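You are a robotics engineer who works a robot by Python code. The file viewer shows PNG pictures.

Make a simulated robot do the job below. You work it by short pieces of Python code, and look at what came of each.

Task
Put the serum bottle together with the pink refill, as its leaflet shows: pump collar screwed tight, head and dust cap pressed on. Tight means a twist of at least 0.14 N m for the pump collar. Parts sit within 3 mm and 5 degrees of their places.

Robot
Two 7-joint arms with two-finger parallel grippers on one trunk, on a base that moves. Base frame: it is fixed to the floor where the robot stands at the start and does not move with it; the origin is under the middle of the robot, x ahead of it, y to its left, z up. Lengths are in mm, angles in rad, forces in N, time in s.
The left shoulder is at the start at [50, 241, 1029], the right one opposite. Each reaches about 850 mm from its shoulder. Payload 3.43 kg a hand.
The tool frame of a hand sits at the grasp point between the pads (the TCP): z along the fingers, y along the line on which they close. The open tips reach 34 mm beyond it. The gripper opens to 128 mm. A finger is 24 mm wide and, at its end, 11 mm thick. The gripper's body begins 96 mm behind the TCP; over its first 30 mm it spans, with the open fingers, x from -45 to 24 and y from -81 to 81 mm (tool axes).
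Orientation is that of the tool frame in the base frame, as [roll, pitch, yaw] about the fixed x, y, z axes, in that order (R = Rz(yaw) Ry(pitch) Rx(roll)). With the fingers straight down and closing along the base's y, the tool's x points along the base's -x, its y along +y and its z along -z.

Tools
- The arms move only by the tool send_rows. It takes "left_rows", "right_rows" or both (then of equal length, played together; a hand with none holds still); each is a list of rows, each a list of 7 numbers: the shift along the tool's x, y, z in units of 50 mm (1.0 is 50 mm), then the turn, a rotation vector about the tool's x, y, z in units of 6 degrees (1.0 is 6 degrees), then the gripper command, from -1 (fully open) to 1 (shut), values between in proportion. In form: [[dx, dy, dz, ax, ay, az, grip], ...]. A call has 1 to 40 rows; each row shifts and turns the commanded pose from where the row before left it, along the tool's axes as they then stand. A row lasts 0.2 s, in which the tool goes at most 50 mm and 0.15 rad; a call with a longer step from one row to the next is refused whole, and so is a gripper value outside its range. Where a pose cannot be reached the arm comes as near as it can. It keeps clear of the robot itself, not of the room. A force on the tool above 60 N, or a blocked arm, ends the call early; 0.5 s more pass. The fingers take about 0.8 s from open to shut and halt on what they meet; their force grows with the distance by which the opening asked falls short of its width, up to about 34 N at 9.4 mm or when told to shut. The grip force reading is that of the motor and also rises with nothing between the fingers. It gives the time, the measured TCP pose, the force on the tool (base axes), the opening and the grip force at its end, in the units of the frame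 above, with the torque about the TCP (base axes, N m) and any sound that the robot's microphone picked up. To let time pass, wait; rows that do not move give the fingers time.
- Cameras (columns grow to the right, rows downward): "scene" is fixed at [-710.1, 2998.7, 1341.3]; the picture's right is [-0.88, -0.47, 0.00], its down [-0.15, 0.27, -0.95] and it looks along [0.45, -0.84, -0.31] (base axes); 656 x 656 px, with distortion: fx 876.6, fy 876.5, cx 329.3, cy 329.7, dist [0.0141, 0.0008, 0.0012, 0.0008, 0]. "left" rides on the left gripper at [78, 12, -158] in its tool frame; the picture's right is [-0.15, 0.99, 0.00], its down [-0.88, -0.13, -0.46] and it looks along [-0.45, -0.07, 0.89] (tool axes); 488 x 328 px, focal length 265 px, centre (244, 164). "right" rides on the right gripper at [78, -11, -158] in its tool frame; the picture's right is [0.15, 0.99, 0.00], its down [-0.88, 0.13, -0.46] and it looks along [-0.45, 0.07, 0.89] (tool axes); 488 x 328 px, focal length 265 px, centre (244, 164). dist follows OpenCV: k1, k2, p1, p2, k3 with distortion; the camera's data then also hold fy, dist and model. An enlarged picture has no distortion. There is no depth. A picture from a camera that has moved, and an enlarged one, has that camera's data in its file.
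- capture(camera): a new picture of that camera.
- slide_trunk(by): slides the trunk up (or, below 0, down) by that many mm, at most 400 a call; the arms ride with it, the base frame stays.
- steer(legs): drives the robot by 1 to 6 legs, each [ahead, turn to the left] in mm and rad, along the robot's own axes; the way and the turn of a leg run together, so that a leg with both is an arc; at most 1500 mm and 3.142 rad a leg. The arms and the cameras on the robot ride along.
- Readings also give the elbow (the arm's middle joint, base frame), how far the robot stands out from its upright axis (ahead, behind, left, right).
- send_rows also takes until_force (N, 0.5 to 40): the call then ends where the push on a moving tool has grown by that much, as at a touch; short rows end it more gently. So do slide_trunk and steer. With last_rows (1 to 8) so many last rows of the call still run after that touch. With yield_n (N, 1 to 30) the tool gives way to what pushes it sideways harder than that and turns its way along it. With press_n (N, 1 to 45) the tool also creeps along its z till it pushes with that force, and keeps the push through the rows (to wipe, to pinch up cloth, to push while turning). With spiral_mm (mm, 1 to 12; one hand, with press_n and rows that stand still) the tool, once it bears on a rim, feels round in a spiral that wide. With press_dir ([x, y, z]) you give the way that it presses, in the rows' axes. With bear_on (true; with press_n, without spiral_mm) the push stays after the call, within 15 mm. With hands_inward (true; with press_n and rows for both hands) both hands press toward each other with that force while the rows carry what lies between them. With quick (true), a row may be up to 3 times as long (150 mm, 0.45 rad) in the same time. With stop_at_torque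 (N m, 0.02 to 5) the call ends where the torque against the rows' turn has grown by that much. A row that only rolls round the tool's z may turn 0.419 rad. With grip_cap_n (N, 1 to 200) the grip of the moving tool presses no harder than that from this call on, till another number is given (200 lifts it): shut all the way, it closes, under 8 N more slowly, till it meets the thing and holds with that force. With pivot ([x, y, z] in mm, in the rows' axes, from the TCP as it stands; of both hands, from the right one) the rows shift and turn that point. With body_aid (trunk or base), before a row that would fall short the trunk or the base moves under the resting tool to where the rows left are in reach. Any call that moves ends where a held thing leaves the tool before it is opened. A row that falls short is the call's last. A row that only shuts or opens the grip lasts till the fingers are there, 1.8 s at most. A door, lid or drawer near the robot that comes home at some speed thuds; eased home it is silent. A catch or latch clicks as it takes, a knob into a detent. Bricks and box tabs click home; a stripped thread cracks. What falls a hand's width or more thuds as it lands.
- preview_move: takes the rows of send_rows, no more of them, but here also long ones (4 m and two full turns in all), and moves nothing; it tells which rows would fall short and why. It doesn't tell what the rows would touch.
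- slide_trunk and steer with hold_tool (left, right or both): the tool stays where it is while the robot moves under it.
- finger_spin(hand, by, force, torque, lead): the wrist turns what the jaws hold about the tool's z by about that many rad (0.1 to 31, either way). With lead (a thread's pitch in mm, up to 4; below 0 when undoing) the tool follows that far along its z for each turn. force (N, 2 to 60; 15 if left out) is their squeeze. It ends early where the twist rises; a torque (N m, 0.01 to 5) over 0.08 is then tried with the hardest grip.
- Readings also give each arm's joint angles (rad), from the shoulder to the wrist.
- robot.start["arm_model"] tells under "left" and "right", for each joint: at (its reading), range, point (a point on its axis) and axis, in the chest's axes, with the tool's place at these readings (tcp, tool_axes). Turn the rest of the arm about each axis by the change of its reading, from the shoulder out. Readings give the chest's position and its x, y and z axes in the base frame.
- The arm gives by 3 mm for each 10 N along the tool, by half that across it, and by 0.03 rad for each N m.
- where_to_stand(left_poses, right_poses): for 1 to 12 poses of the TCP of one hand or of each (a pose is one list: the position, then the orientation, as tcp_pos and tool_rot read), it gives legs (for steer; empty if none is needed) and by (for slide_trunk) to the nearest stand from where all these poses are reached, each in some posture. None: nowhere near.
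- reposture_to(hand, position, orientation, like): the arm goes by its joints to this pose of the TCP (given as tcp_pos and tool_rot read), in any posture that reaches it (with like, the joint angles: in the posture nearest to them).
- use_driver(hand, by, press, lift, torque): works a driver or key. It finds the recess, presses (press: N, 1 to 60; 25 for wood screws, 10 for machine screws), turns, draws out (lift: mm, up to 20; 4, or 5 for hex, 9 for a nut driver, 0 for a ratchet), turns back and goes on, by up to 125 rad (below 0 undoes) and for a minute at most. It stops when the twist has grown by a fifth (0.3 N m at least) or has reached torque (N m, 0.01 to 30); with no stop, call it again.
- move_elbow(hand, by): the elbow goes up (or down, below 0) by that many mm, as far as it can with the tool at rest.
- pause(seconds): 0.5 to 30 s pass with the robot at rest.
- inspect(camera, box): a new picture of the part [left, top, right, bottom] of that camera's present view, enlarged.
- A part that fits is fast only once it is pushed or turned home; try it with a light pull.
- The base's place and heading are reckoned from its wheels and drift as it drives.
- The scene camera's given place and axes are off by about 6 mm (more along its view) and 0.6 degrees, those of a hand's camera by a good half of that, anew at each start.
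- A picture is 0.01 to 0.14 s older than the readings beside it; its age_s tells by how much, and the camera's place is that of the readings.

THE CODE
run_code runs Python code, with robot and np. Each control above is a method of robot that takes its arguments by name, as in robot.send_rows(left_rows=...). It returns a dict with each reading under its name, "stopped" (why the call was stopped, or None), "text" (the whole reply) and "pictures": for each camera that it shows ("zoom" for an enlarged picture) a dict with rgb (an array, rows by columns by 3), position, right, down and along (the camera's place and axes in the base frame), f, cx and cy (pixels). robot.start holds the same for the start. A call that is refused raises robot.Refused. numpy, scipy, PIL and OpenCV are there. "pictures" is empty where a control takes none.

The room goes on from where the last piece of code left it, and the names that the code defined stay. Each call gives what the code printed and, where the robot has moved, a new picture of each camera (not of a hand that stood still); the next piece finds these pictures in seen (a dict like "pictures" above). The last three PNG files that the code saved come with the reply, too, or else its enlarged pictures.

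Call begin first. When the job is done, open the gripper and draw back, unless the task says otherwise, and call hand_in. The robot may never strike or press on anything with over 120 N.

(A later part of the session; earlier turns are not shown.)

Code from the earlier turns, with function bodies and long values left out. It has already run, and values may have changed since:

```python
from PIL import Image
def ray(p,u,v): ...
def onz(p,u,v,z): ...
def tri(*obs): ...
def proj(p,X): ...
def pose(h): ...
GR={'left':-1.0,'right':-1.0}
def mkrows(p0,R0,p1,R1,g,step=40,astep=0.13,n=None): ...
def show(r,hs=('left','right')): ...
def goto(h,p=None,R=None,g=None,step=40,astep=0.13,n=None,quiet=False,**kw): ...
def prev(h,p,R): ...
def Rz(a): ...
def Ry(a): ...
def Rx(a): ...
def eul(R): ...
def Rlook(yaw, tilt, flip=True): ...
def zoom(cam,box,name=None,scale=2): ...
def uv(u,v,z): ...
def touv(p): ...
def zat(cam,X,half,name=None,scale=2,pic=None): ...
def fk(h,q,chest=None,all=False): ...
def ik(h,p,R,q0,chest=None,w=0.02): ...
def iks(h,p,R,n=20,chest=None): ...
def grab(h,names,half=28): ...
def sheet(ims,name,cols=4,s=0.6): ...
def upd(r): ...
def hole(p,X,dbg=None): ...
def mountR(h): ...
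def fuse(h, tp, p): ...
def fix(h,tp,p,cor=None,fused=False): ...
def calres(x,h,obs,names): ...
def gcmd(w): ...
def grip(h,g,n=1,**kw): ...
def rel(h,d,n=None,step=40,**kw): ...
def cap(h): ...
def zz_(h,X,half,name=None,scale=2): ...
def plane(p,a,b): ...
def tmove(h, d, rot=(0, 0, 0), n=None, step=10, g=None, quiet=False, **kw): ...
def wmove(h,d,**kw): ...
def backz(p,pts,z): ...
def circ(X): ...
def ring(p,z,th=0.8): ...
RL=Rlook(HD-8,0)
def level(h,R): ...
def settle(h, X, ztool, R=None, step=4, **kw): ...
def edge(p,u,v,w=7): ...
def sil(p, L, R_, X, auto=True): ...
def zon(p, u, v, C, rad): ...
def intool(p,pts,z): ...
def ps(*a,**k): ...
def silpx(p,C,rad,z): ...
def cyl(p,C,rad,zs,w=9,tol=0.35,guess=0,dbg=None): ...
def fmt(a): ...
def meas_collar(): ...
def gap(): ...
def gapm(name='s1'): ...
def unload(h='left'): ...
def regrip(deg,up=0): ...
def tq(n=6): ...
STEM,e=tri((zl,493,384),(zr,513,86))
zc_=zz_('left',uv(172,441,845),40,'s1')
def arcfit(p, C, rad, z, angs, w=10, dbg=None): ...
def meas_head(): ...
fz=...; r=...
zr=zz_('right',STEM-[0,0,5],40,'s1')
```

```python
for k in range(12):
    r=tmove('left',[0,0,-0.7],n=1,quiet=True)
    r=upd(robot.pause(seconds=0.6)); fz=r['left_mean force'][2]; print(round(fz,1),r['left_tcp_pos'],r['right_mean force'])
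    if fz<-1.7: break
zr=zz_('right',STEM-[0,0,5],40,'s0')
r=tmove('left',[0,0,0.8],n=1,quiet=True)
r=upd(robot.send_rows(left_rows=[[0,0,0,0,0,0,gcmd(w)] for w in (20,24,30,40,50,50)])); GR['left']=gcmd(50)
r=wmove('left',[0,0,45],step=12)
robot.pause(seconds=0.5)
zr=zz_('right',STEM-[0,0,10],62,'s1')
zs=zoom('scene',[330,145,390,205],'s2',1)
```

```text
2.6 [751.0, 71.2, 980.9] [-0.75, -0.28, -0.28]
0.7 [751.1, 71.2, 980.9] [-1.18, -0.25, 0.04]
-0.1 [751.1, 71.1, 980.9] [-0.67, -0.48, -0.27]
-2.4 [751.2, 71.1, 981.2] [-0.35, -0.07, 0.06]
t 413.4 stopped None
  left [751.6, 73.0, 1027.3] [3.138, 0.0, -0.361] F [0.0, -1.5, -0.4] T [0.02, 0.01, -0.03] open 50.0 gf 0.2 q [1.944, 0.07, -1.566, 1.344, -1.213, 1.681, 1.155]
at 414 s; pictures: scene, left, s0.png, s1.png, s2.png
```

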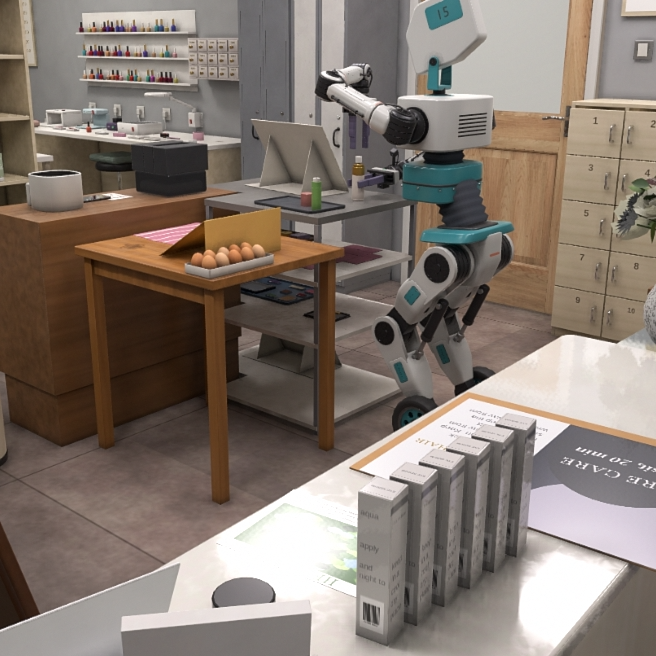

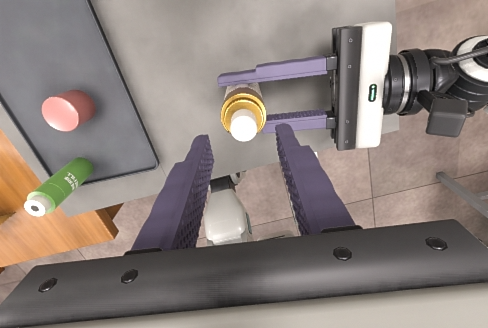

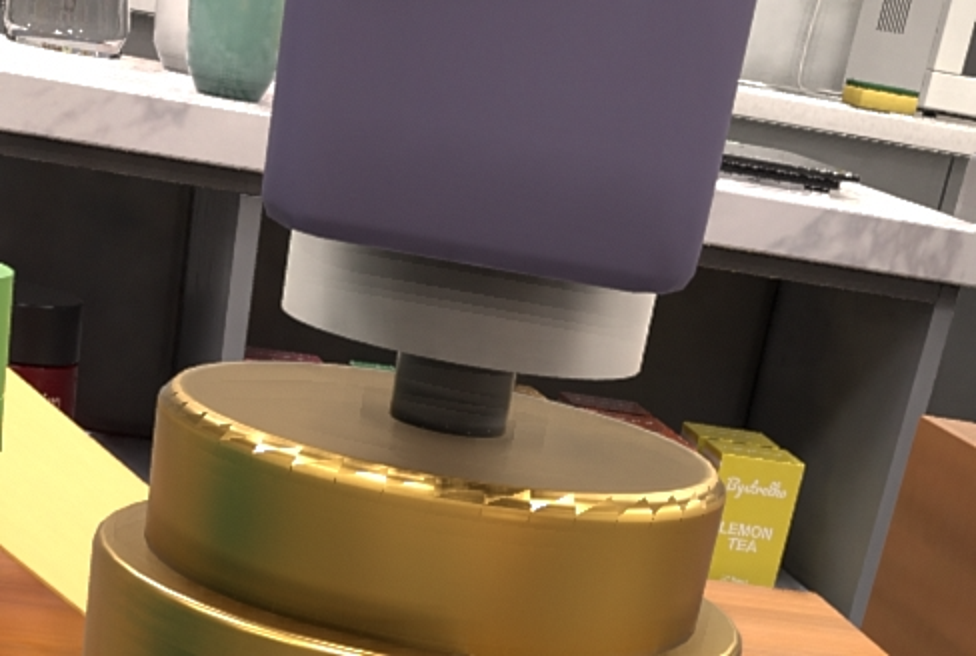

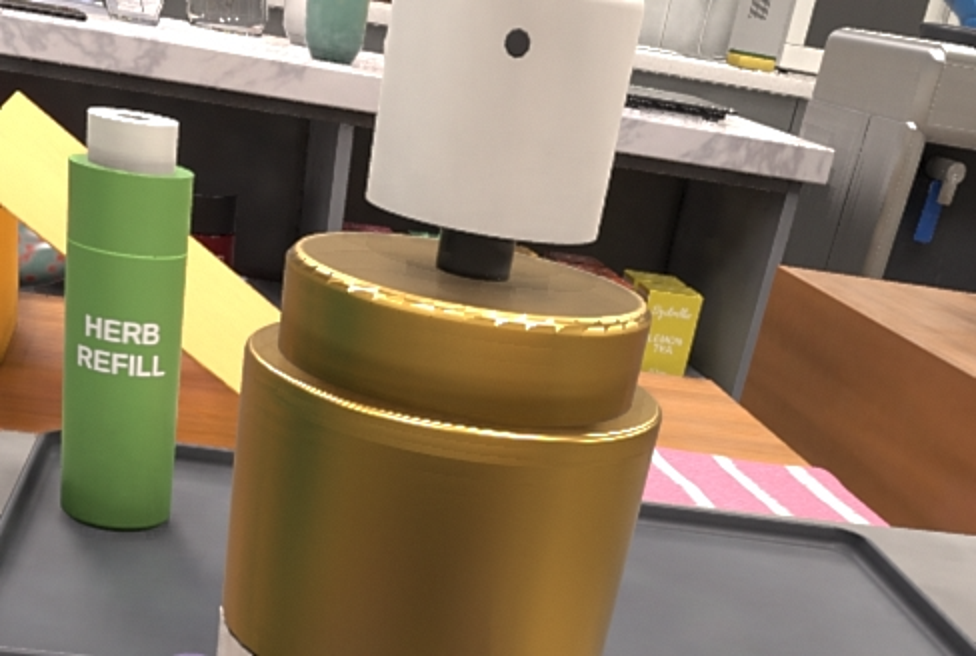

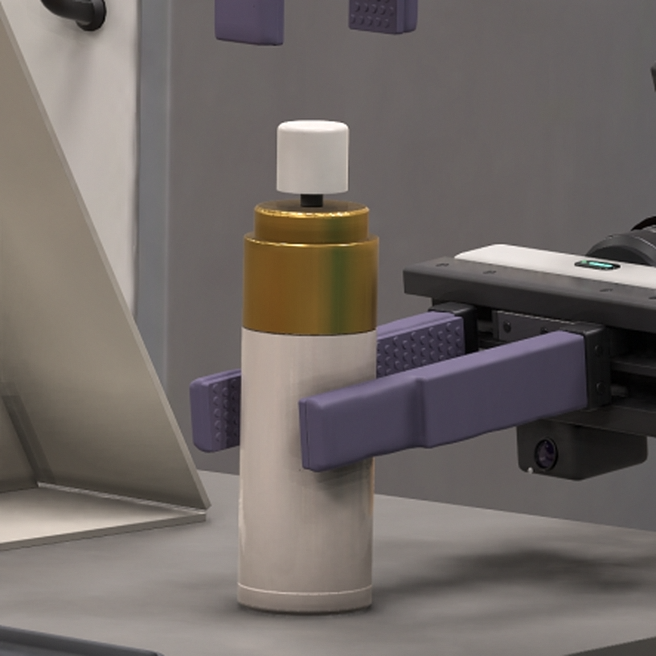

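```python
pts=[(278,305),(300,405),(380,497),(490,532),(600,495),(655,415),(320,180),(400,118)]
for zc in (843,845): print(zc,circ(backz(zc_,pts,zc)))
c,rad,_=circ(backz(zc_,pts,844)); Kc=np.r_[c,845]
r=goto('left',[*Kc[:2],1020],RL,g=gcmd(62),step=25)
robot.pause(seconds=0.5)
r=settle('left',Kc,55,RL,step=15)
robot.pause(seconds=0.5)
zl=zz_('left',Kc,45,'s0'); print(level('left',RL))
```

```text
843 (array([849.283, 289.846]), np.float64(23.416430150888527), np.float64(0.15688785260712998))
845 (array([849.192, 289.499]), np.float64(23.246900608800594), np.float64(0.15575202081550807))
t 416.3 stopped None
  left [849.0, 288.5, 1019.9] [-3.133, 0.0, -0.363] F [-0.3, -1.0, 0.1] T [-0.01, 0.0, -0.01] open 61.7 gf 0.1 q [1.909, 0.658, -1.587, 1.559, -1.307, 1.768, 0.785]
t 418.9 stopped None
  left [849.1, 290.7, 899.1] [-3.138, 0.003, -0.361] F [-0.9, 0.3, 0.3] T [0.0, 0.0, -0.02] open 61.7 gf 0.0 q [1.717, 0.705, -1.689, 1.67, -1.464, 1.541, 0.819]
[-0.259  0.094  0.038]
at 419 s; pictures: scene, left, s0.png
```

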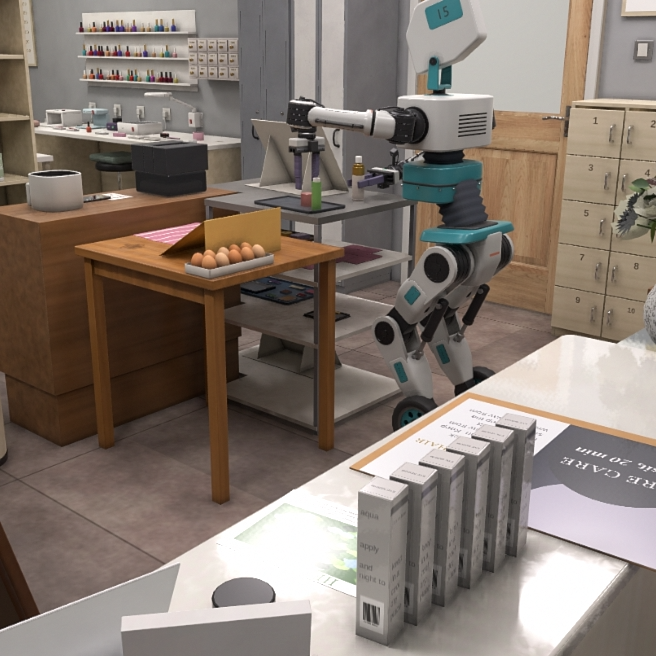

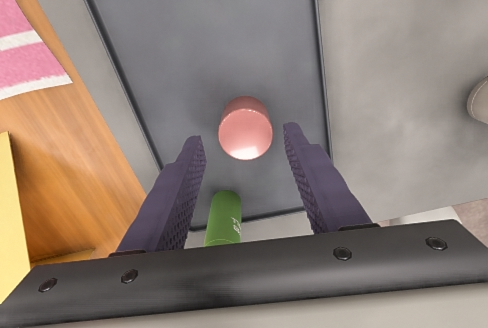

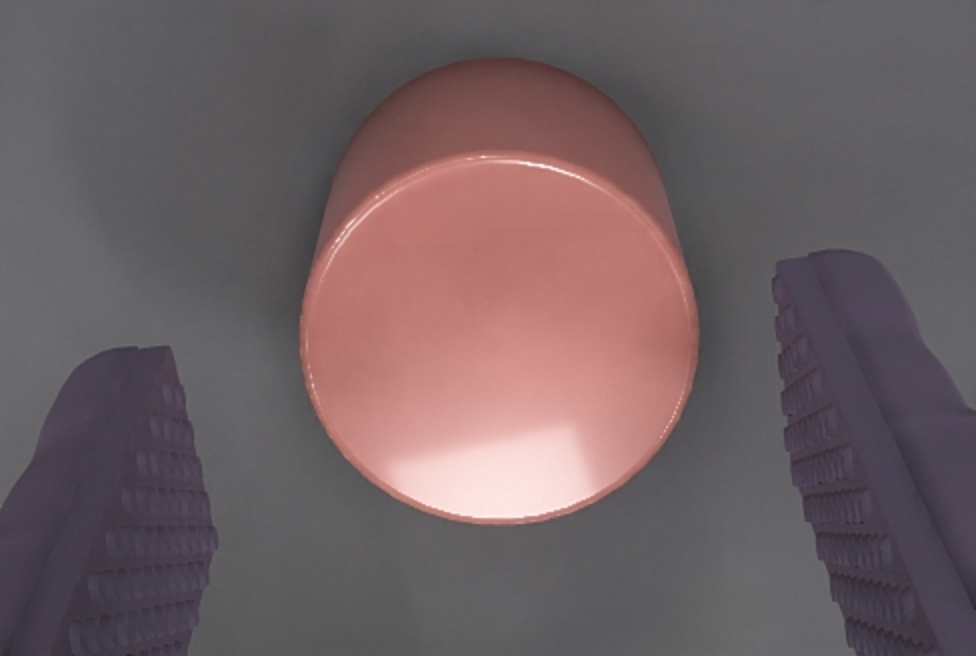

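```python
pts=[(300,335),(316,410),(380,488),(500,525),(610,494),(680,415),(699,335)]
for zc in (843,845): print(zc,circ(backz(zl,pts,zc)))
c,rad,_=circ(backz(zl,pts,844.5)); Kc=np.r_[c,845]
r=settle('left',Kc,0,RL,step=4,until_force=4)
robot.pause(seconds=0.5)
zl=zz_('left',Kc-[0,0,10],55,'s0'); print(level('left',RL),zl['tp'][0])
```

```text
843 (array([846.067, 290.195]), np.float64(23.474289665516615), np.float64(0.05190296834045464))
845 (array([846.743, 289.827]), np.float64(23.254967901810392), np.float64(0.051418035645150684))
t 422.6 stopped None
  left [847.5, 287.8, 845.4] [3.14, 0.001, -0.361] F [-0.1, 0.3, 0.1] T [0.02, 0.0, 0.01] open 61.7 gf 0.1 q [1.63, 0.702, -1.747, 1.674, -1.538, 1.429, 0.827]
[0.045 0.001 0.073] [846.99  287.547 845.546]
at 423 s; pictures: scene, left, s0.png
```

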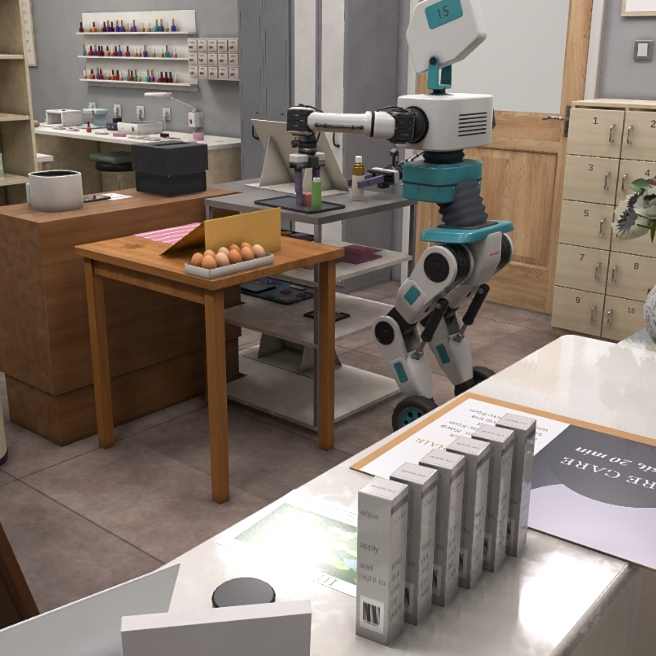

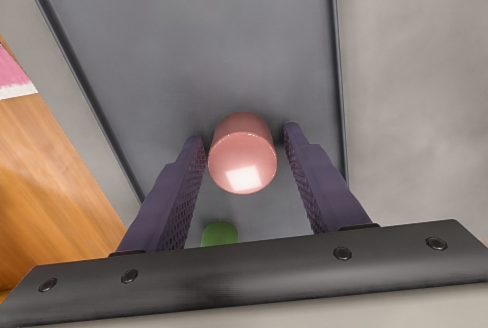

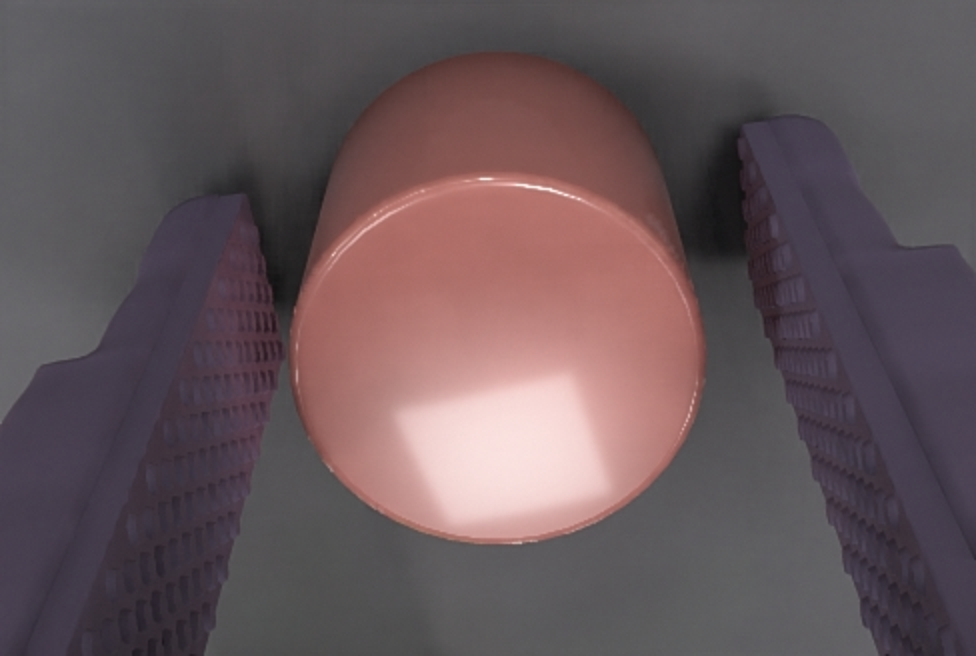

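```python
pts=[(290,360),(308,440),(380,513),(505,545),(620,507),(688,430),(706,355)]
for zc in (844,845): print(intool(zl,pts,zc))
o,_,_=intool(zl,pts,845)
r=tmove('left',[o[0]*0.8,o[1]*0.8,0],n=2,quiet=True)
r=upd(robot.send_rows(left_rows=[[0,0,0,0,0,0,gcmd(w)] for w in (57,52,50)]))
r=grip('left',1,grip_cap_n=30); r=upd(robot.pause(seconds=0.6)); show(r,['left'])
zk=zz_('left',Kc-[0,0,10],55,'s0'); Zg=zk['tp'][0][2]; KB=Zg-802; print(Zg)
r=wmove('left',[0,0,20],step=5,quiet=True)
r=wmove('left',[0,0,170],step=25)
r=goto('left',[*STEM[:2],1035],RL,step=25)
robot.pause(seconds=0.5)
r=settle('left',[*STEM[:2],970],KB,RL,step=6)
robot.pause(seconds=0.5)
zl=zz_('left',STEM,50,'s1'); zs=zoom('scene',[330,125,390,185],'s2',1)
```

```text
(array([-2.249, -1.211,  1.545]), np.float64(23.56), np.float64(0.14))
(array([-1.74 , -1.13 ,  0.545]), np.float64(23.41), np.float64(0.14))
t 426.8 stopped None
  left [848.0, 289.5, 844.5] [3.138, 0.0, -0.36] F [-1.1, 0.7, 0.0] T [0.01, -0.03, -0.01] open 44.9 gf 28.9 q [1.63, 0.709, -1.745, 1.681, -1.539, 1.428, 0.826]
845.0636673746828
t 429.8 stopped None
  left [846.4, 290.9, 1035.1] [3.138, 0.0, -0.36] F [0.4, 0.5, -0.2] T [0.02, 0.0, -0.03] open 44.9 gf 29.0 q [1.948, 0.66, -1.592, 1.545, -1.272, 1.784, 0.775]
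t 432.3 stopped None
  left [751.9, 71.7, 1034.9] [3.138, -0.002, -0.36] F [-0.4, 0.5, -0.7] T [-0.07, -0.04, 0.0] open 44.9 gf 28.6 q [1.955, 0.066, -1.553, 1.328, -1.208, 1.696, 1.15]
t 433.9 stopped None
  left [749.7, 72.4, 1013.8] [3.138, -0.002, -0.36] F [0.3, 0.0, 0.3] T [-0.06, -0.01, 0.0] open 44.9 gf 28.3 q [1.922, 0.077, -1.574, 1.375, -1.23, 1.656, 1.173]
at 434 s; pictures: scene, left, s0.png, s1.png, s2.png
```

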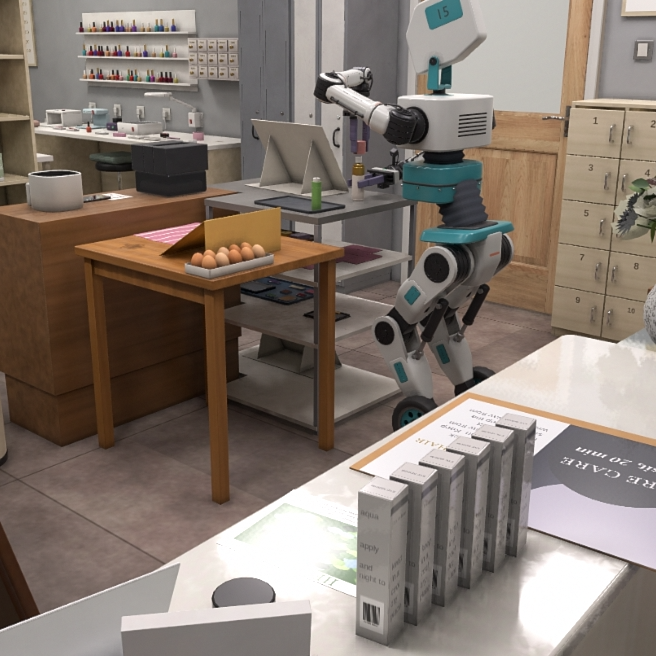

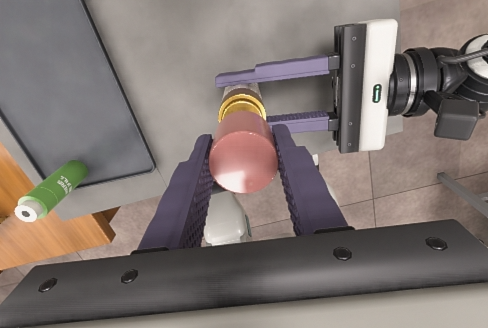

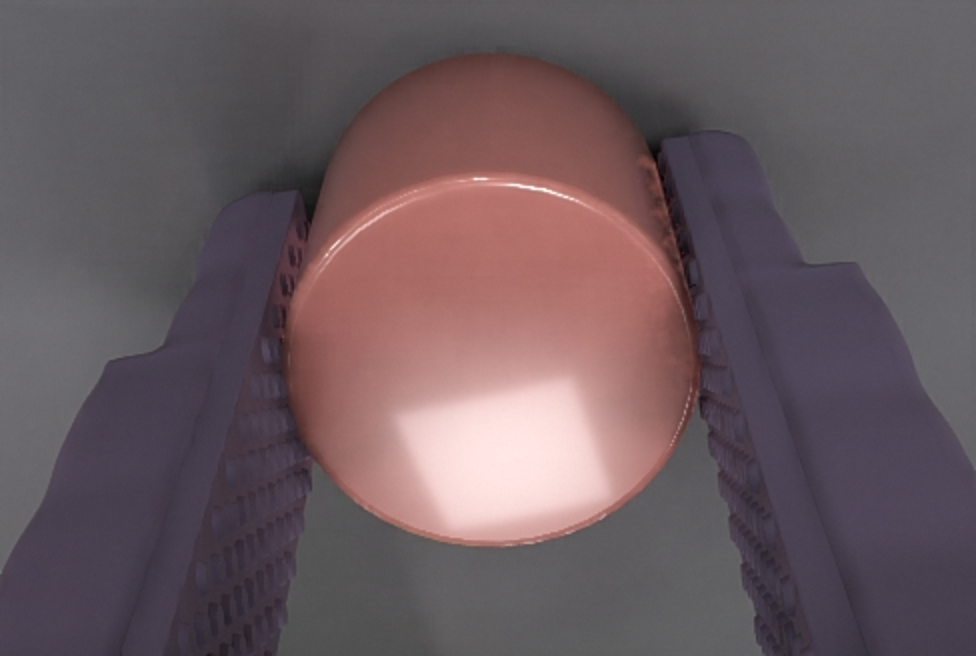

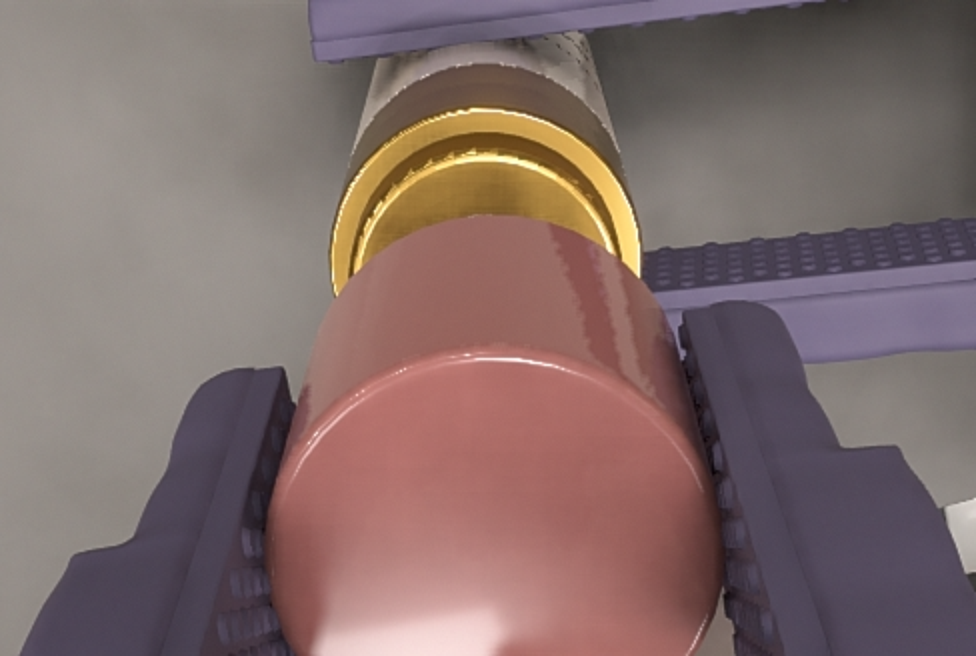

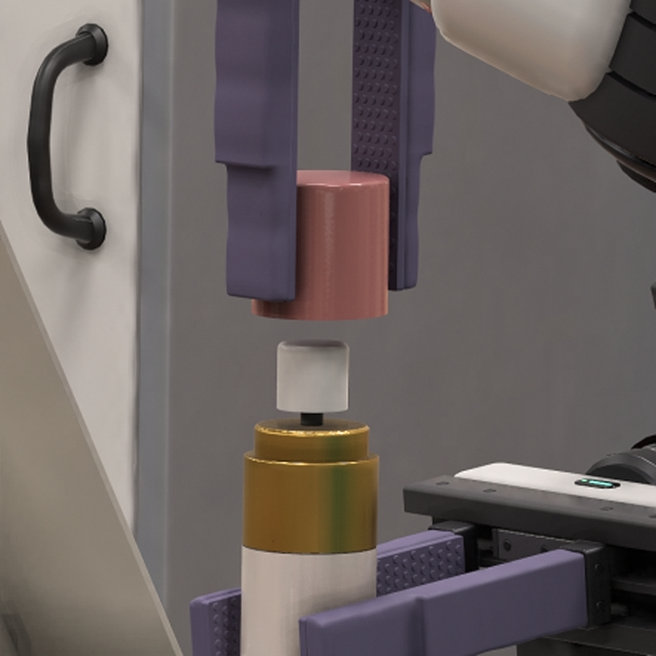

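```python
r=wmove('left',[1.8,-0.4,0],n=1,quiet=True)
r=wmove('left',[0,0,-33],step=2.5,until_force=4)
def meas_cap():
    robot.pause(seconds=0.5)
    zr=zz_('right',STEM-[0,0,15],62); zl=zz_('left',STEM-[0,0,15],50); zb_=zl['tp'][0][2]-KB
    dr=zr['rgb'].copy(); dl=zl['rgb'].copy()
    a=cyl(zr,STEM,23.1,np.arange(zb_+3,zb_+20,1),20,guess=0.6,dbg=dr); b=cyl(zr,STEM,23.1,np.arange(903,922,1),14,guess=0.6,dbg=dr)
    c=arcfit(zl,STEM,23.1,zb_,np.arange(-60,61,6),w=9,dbg=dl); d=cyl(zl,STEM,23.1,np.arange(830,915,2),14,guess=0,dbg=dl)
    print('bottom z %.1f'%zb_,fmt(a),fmt(b),fmt(c),'r %.2f'%c['r'],fmt(d)); sheet([dr,dl],'s0',2,0.62)
    e=np.linalg.solve(np.array([a['l'][:2],c['l'][:2]]),[b['off']-a['off'],d['off']+d['k']*(c['z']-d['z'])*0.8-c['off']]); print('need',e); return np.r_[e,0]
e=meas_cap()
```

```text
t 438.1 stopped None
  left [751.8, 71.7, 980.1] [3.138, -0.002, -0.36] F [0.2, -0.4, 0.4] T [0.01, 0.01, 0.01] open 44.9 gf 27.9 q [1.869, 0.084, -1.611, 1.408, -1.274, 1.6, 1.185]
bottom z 937.2 [0.35 @945 n11 sd0.20 k-0.0260] [1.18 @912 n19 sd0.07 k-0.0071] [0.14 @937 n21 sd0.14 k0.0000] r 24.62 [-0.57 @853 n20 sd0.16 k0.0066]
need [-0.615  0.646]
at 439 s; pictures: scene, left, s0.png
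```

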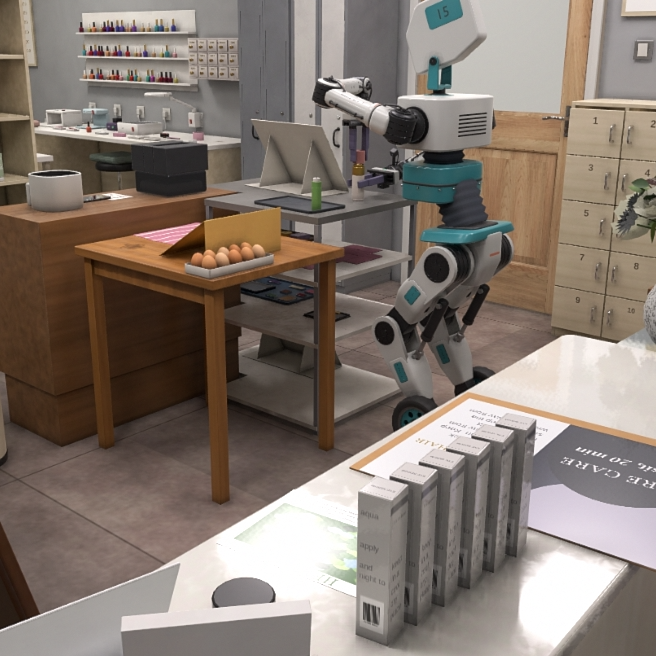

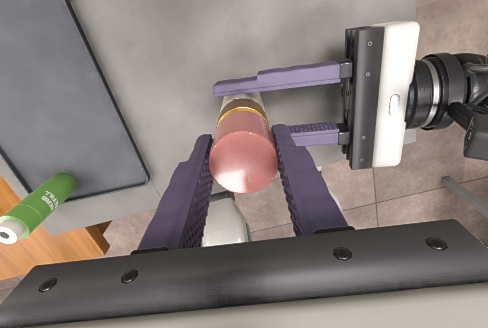

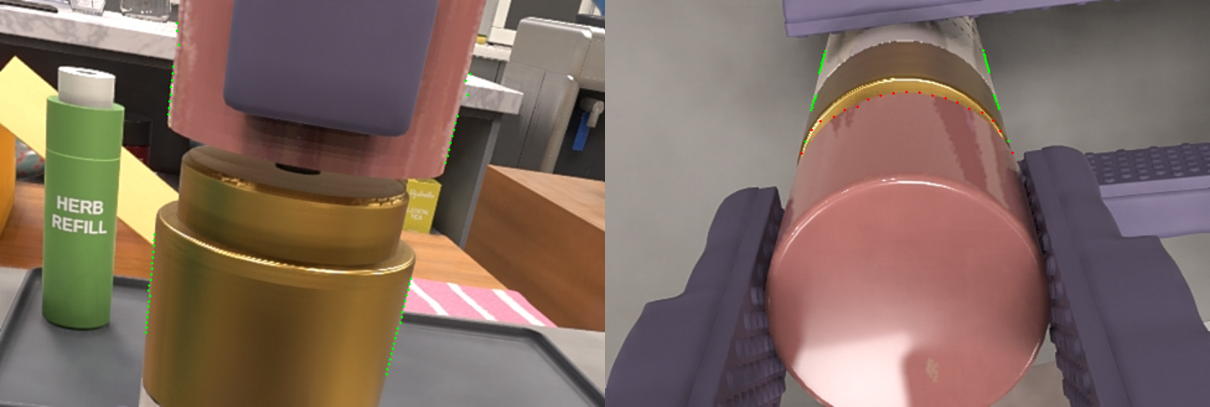

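```python
def pinkish(p):
    im=p['rgb'].astype(np.float32); q=dict(p)
    R_,G,Bl=im[...,0],im[...,1],im[...,2]
    f=np.clip(((R_-G)-0.8*np.abs(G-Bl))/(R_+10)*600,0,90)
    q['rgb']=np.dstack([f,f,f]); return q
def meas_cap():
    robot.pause(seconds=0.5)
    zr=zz_('right',STEM-[0,0,15],62); zl=zz_('left',STEM-[0,0,15],50); zb_=zl['tp'][0][2]-KB
    dr=zr['rgb'].copy(); dl=zl['rgb'].copy()
    a=cyl(zr,STEM,23.1,np.arange(zb_+1.5,zb_+9,0.5),14,guess=0.6,dbg=dr,tol=0.25); b=cyl(zr,STEM,23.1,np.arange(903,922,1),14,guess=0.9,dbg=dr)
    c=arcfit(pinkish(zl),STEM,23.1,zb_,np.arange(-66,67,6),w=9,dbg=dl); d=cyl(zl,STEM,23.1,np.arange(830,905,2),14,guess=0,dbg=dl,tol=0.25)
    g=arcfit(zl,STEM,22.6,924.2,np.arange(-36,37,4),w=5,dbg=dl)
    print('bottom z %.1f'%zb_,fmt(a),fmt(b),fmt(c),'r %.2f'%c['r'],fmt(d),fmt(g),'r %.2f'%g['r']); Image.fromarray(dr).save('s0.png');Image.fromarray(dl).save('s1.png')
    e=np.linalg.solve(np.array([a['l'][:2],c['l'][:2]]),[b['off']-a['off'],d['off']+d['k']*(c['z']-d['z'])*0.8-c['off']]); print('need',e); return np.r_[e,0]
e=meas_cap()
```

```text
bottom z 937.3 [0.34 @942 n15 sd0.02 k-0.0029] [1.19 @912 n19 sd0.07 k-0.0074] [0.20 @937 n23 sd0.05 k0.0000] r 23.21 [-0.36 @887 n8 sd0.21 k0.0270] [-0.50 @924 n19 sd0.06 k0.0000] r 23.31
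need [-0.967 -0.064]
at 439 s; pictures: scene, s0.png, s1.png
```

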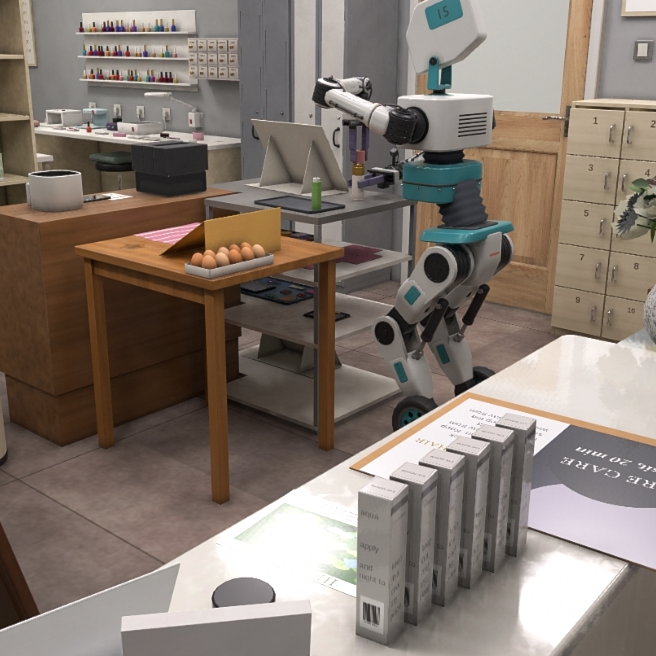

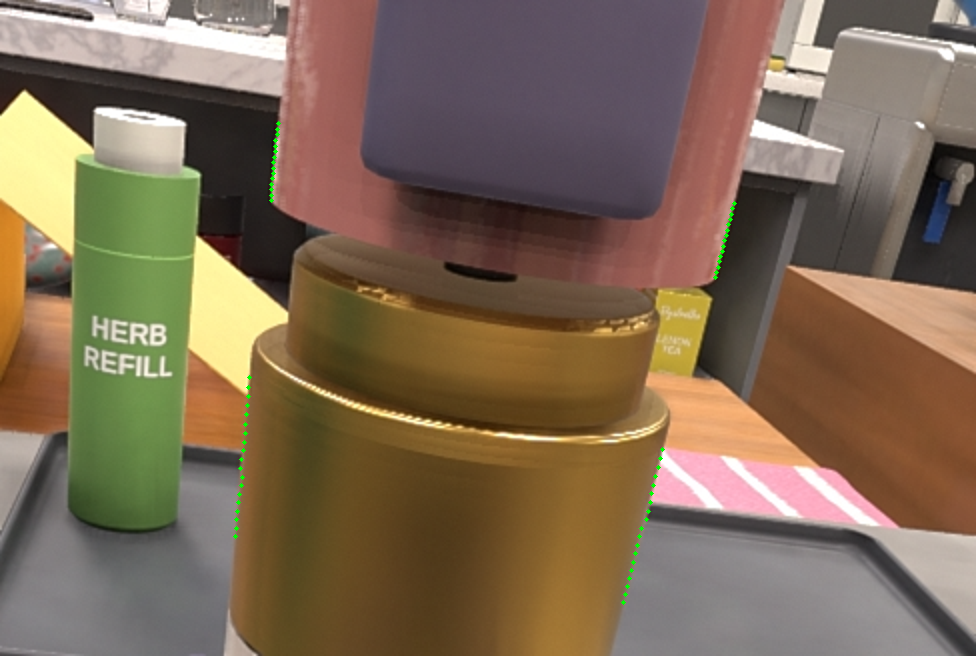

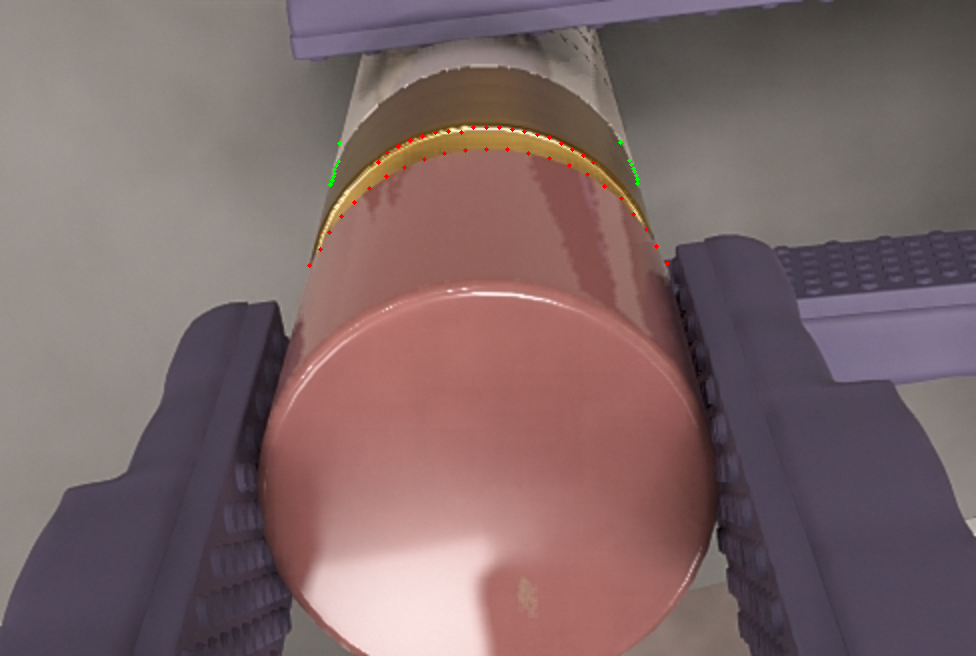

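```python
r=wmove('left',[-0.4,0.7,-1.5],n=3,quiet=True)
e=meas_cap()
```

```text
bottom z 936.6 [1.15 @942 n15 sd0.01 k0.0012] [1.22 @912 n19 sd0.08 k-0.0079] [-0.62 @937 n23 sd0.05 k0.0000] r 23.24 [-0.62 @879 n6 sd0.05 k0.0054] [0.02 @924 n19 sd0.07 k0.0000] r 23.08
need [-0.165 -0.189]
at 440 s; pictures: scene, s0.png, s1.png
```

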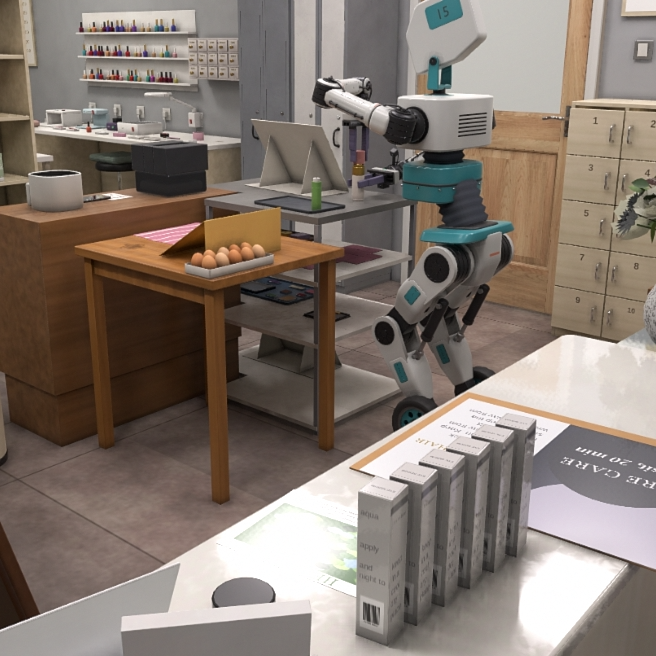

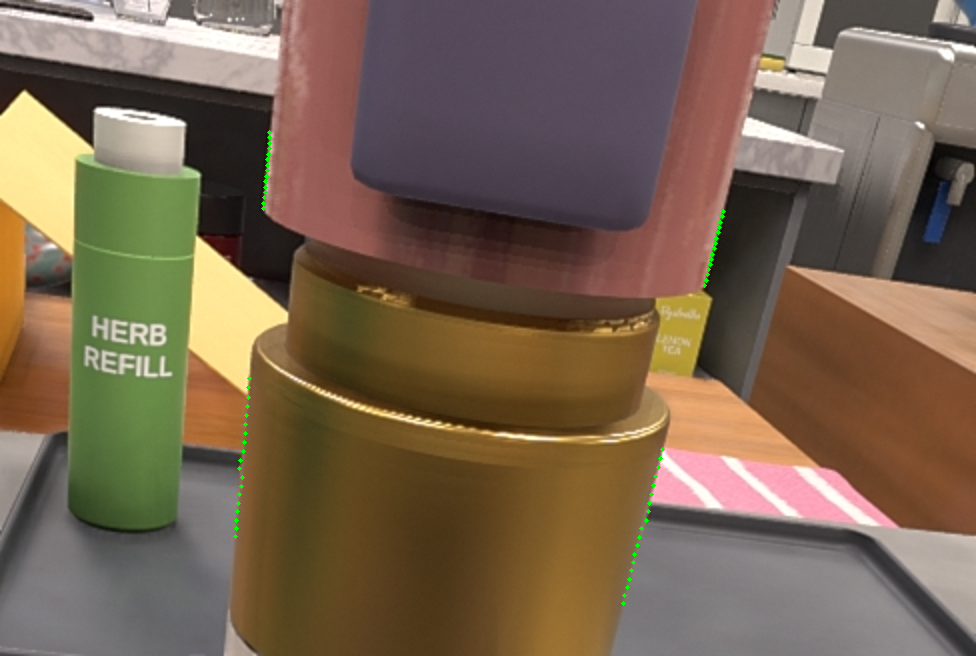

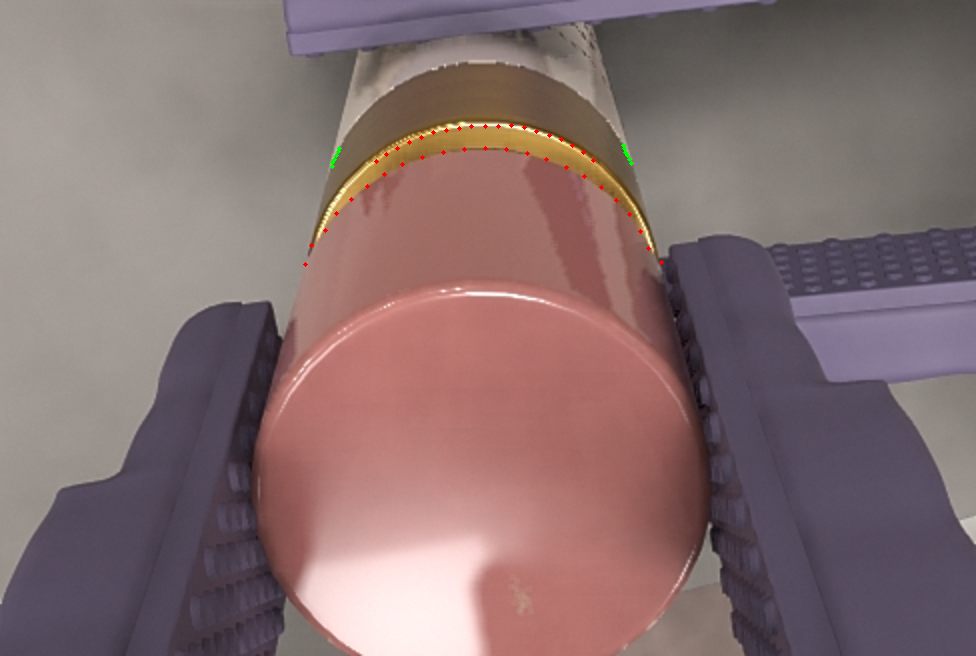

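```python
r=wmove('left',[-0.05,-0.2,-0.5],n=1,quiet=True)
r=wmove('left',[0,0,-13],step=0.65,until_force=4)
robot.pause(seconds=0.5)
zr=zz_('right',STEM-[0,0,15],62,'s0'); print(cap('left')['tp'][0][2]-KB)
```

```text
t 444.9 stopped None
  left [751.7, 72.3, 967.0] [3.138, 0.0, -0.36] F [0.6, -0.5, -0.1] T [0.0, 0.0, 0.0] open 44.9 gf 28.9 q [1.848, 0.089, -1.627, 1.429, -1.292, 1.578, 1.194]
923.6666729938488
at 445 s; pictures: scene, left, s0.png
```

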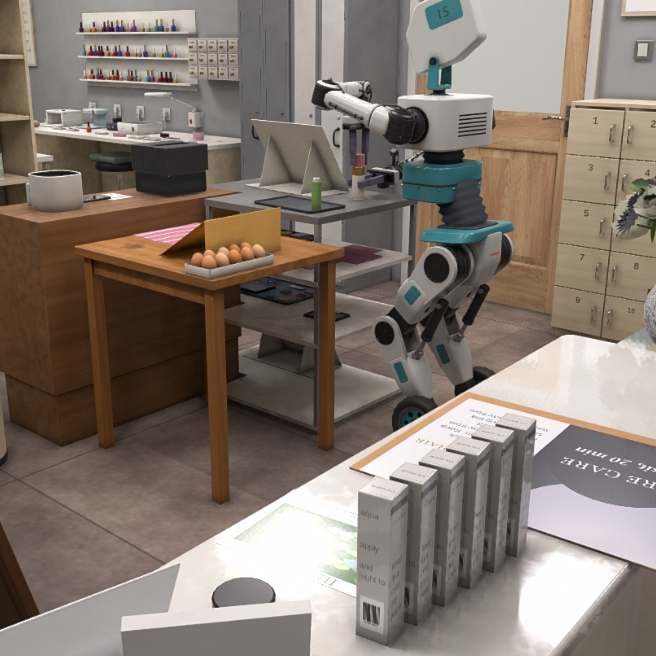

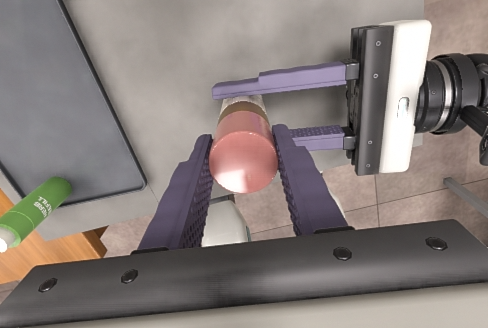

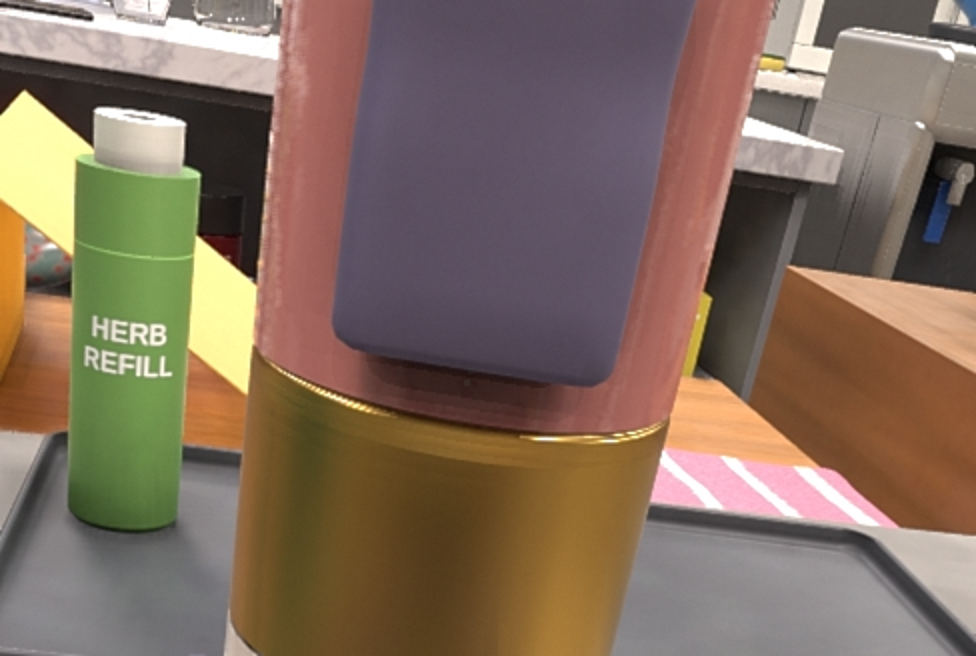

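```python
print(r['text'])
for f in (8,14,20):
    r=upd(robot.send_rows(left_rows=[[0,0,0,0,0,0,1]]*10,press_n=f)); show(r,['left'])
zr=zz_('right',STEM-[0,0,24],40,'s0')
```

```text
clock: 444.9
left_tcp_pos: [751.7, 72.3, 967.0]
left_tool_rot: [3.138, 0.0, -0.36]
left_force: [0.6, -0.5, -0.1]
left_torque: [0.0, 0.0, 0.0]
left_opening: 44.9
left_grip_force: 28.9
left_joint angles: [1.848, 0.089, -1.627, 1.429, -1.292, 1.578, 1.194]
left_elbow: [729.2, 373.1, 1194.2]
right_tcp_pos: [749.3, 64.5, 867.9]
right_tool_rot: [3.136, -1.466, 1.21]
right_force: [-0.2, 0.5, 1.4]
right_torque: [0.02, 0.02, 0.02]
right_opening: 44.2
right_grip_force: 30.8
right_joint angles: [1.311, 0.927, -1.955, 1.768, 0.37, 0.614, -2.403]
right_elbow: [463.0, -313.1, 1048.4]
left joints allow a turn about the tool's z of: [4.189, -2.269]
trunk travel left (down, up): [-280.0, 121.0]
robot x, y, heading: [333.6, 207.3, -0.222]
stands out: [537.0, 280.0, 304.0, 548.0]
chest position: [332.6, 205.2, 1108.9]
chest axes: [[0.9754, -0.2203, 0.0], [0.2203, 0.9754, 0.0], [0.0, 0.0, 1.0]]
t 447.6 stopped None
  left [751.7, 72.2, 966.6] [-3.141, -0.004, -0.36] F [0.0, 0.9, 7.6] T [0.13, -0.01, 0.02] open 44.9 gf 29.0 q [1.848, 0.087, -1.627, 1.428, -1.295, 1.58, 1.196]
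t 449.8 stopped None
  left [751.5, 72.2, 966.6] [-3.141, -0.004, -0.36] F [0.3, 1.2, 13.7] T [0.19, -0.02, 0.05] open 44.9 gf 28.4 q [1.848, 0.087, -1.627, 1.428, -1.295, 1.578, 1.196]
t 452.0 stopped None
  left [751.4, 72.0, 966.5] [-3.141, -0.006, -0.358] F [-0.6, 1.5, 19.7] T [0.23, 0.02, -0.05] open 44.9 gf 28.3 q [1.848, 0.087, -1.627, 1.428, -1.297, 1.578, 1.196]
at 452 s; pictures: scene, s0.png
```

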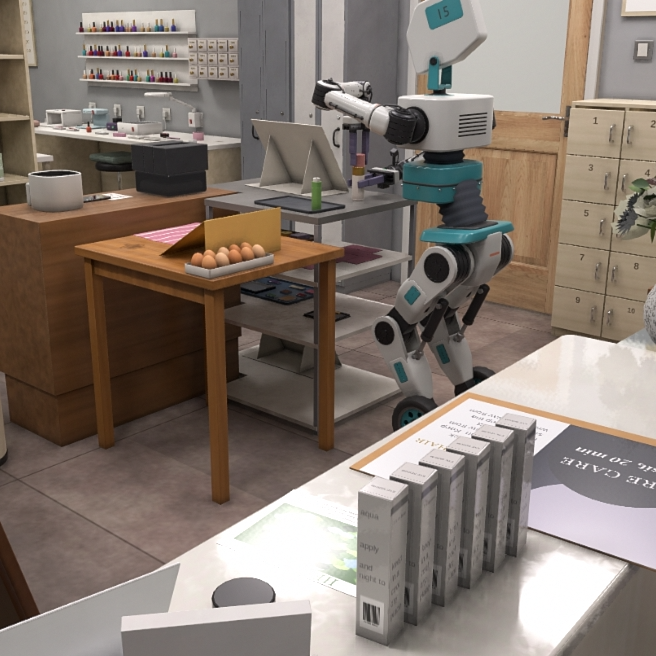

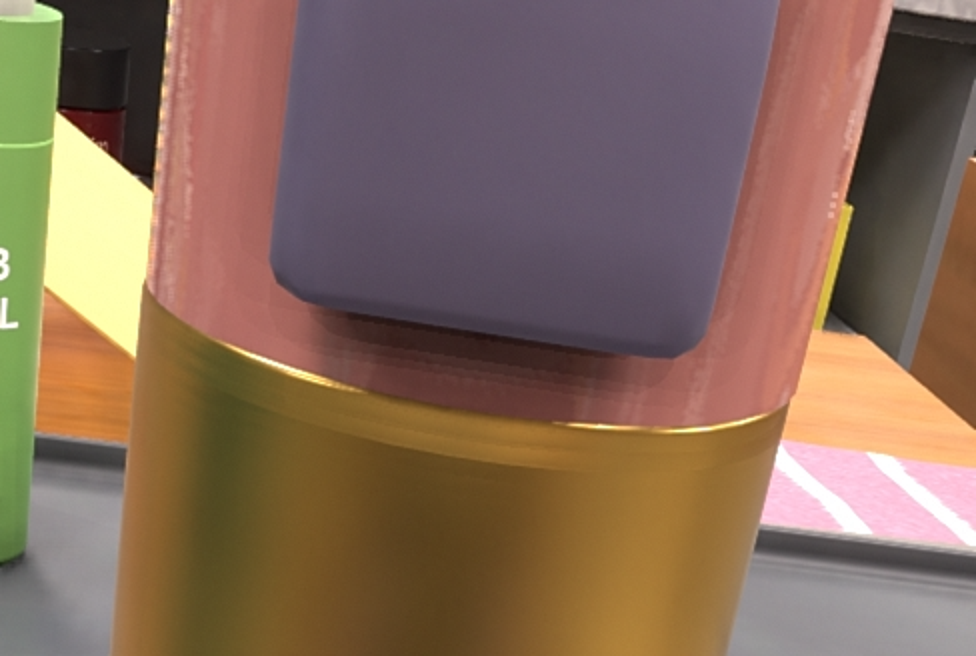

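```python
r=tmove('left',[0,0,-6],n=4,quiet=True)
for k in range(16):
    r=upd(robot.pause(seconds=0.6)); fz=r['left_mean force'][2]; print(round(fz,1),r['left_tcp_pos'],r['right_mean force'])
    if fz<-1.7 or r['left_tcp_pos'][2]>969.5: break
    r=tmove('left',[0,0,-0.6],n=1,quiet=True)
zr=zz_('right',STEM-[0,0,24],40,'s0')
```

```text
7.4 [751.6, 71.9, 966.6] [0.39, -0.77, -0.18]
7.5 [751.5, 71.9, 966.6] [0.41, -0.74, 0.21]
5.9 [751.6, 71.9, 966.6] [0.3, -0.48, -0.42]
4.0 [751.6, 71.9, 966.6] [-0.42, -0.42, 0.0]
3.8 [751.6, 71.9, 966.6] [-0.29, -0.55, 0.15]
2.6 [751.6, 71.9, 966.6] [-0.5, -0.23, -0.29]
2.3 [751.7, 71.9, 966.6] [-0.19, -0.54, 0.01]
0.3 [751.7, 71.9, 966.7] [0.05, -0.22, -0.02]
-0.1 [751.7, 71.9, 966.7] [-0.27, -0.06, 0.22]
-0.2 [751.7, 72.6, 967.0] [-0.39, 0.03, 0.03]
0.1 [751.7, 72.6, 966.9] [-0.26, 0.01, 0.05]
0.1 [751.7, 72.1, 968.6] [-0.51, 0.0, -0.08]
-0.1 [751.6, 72.1, 968.6] [-0.33, 0.06, -0.15]
-0.4 [751.6, 72.1, 968.5] [-0.52, -0.04, -0.04]
-0.4 [752.3, 72.2, 969.7] [-0.57, -0.25, 0.39]
at 467 s; pictures: scene, left, s0.png
```

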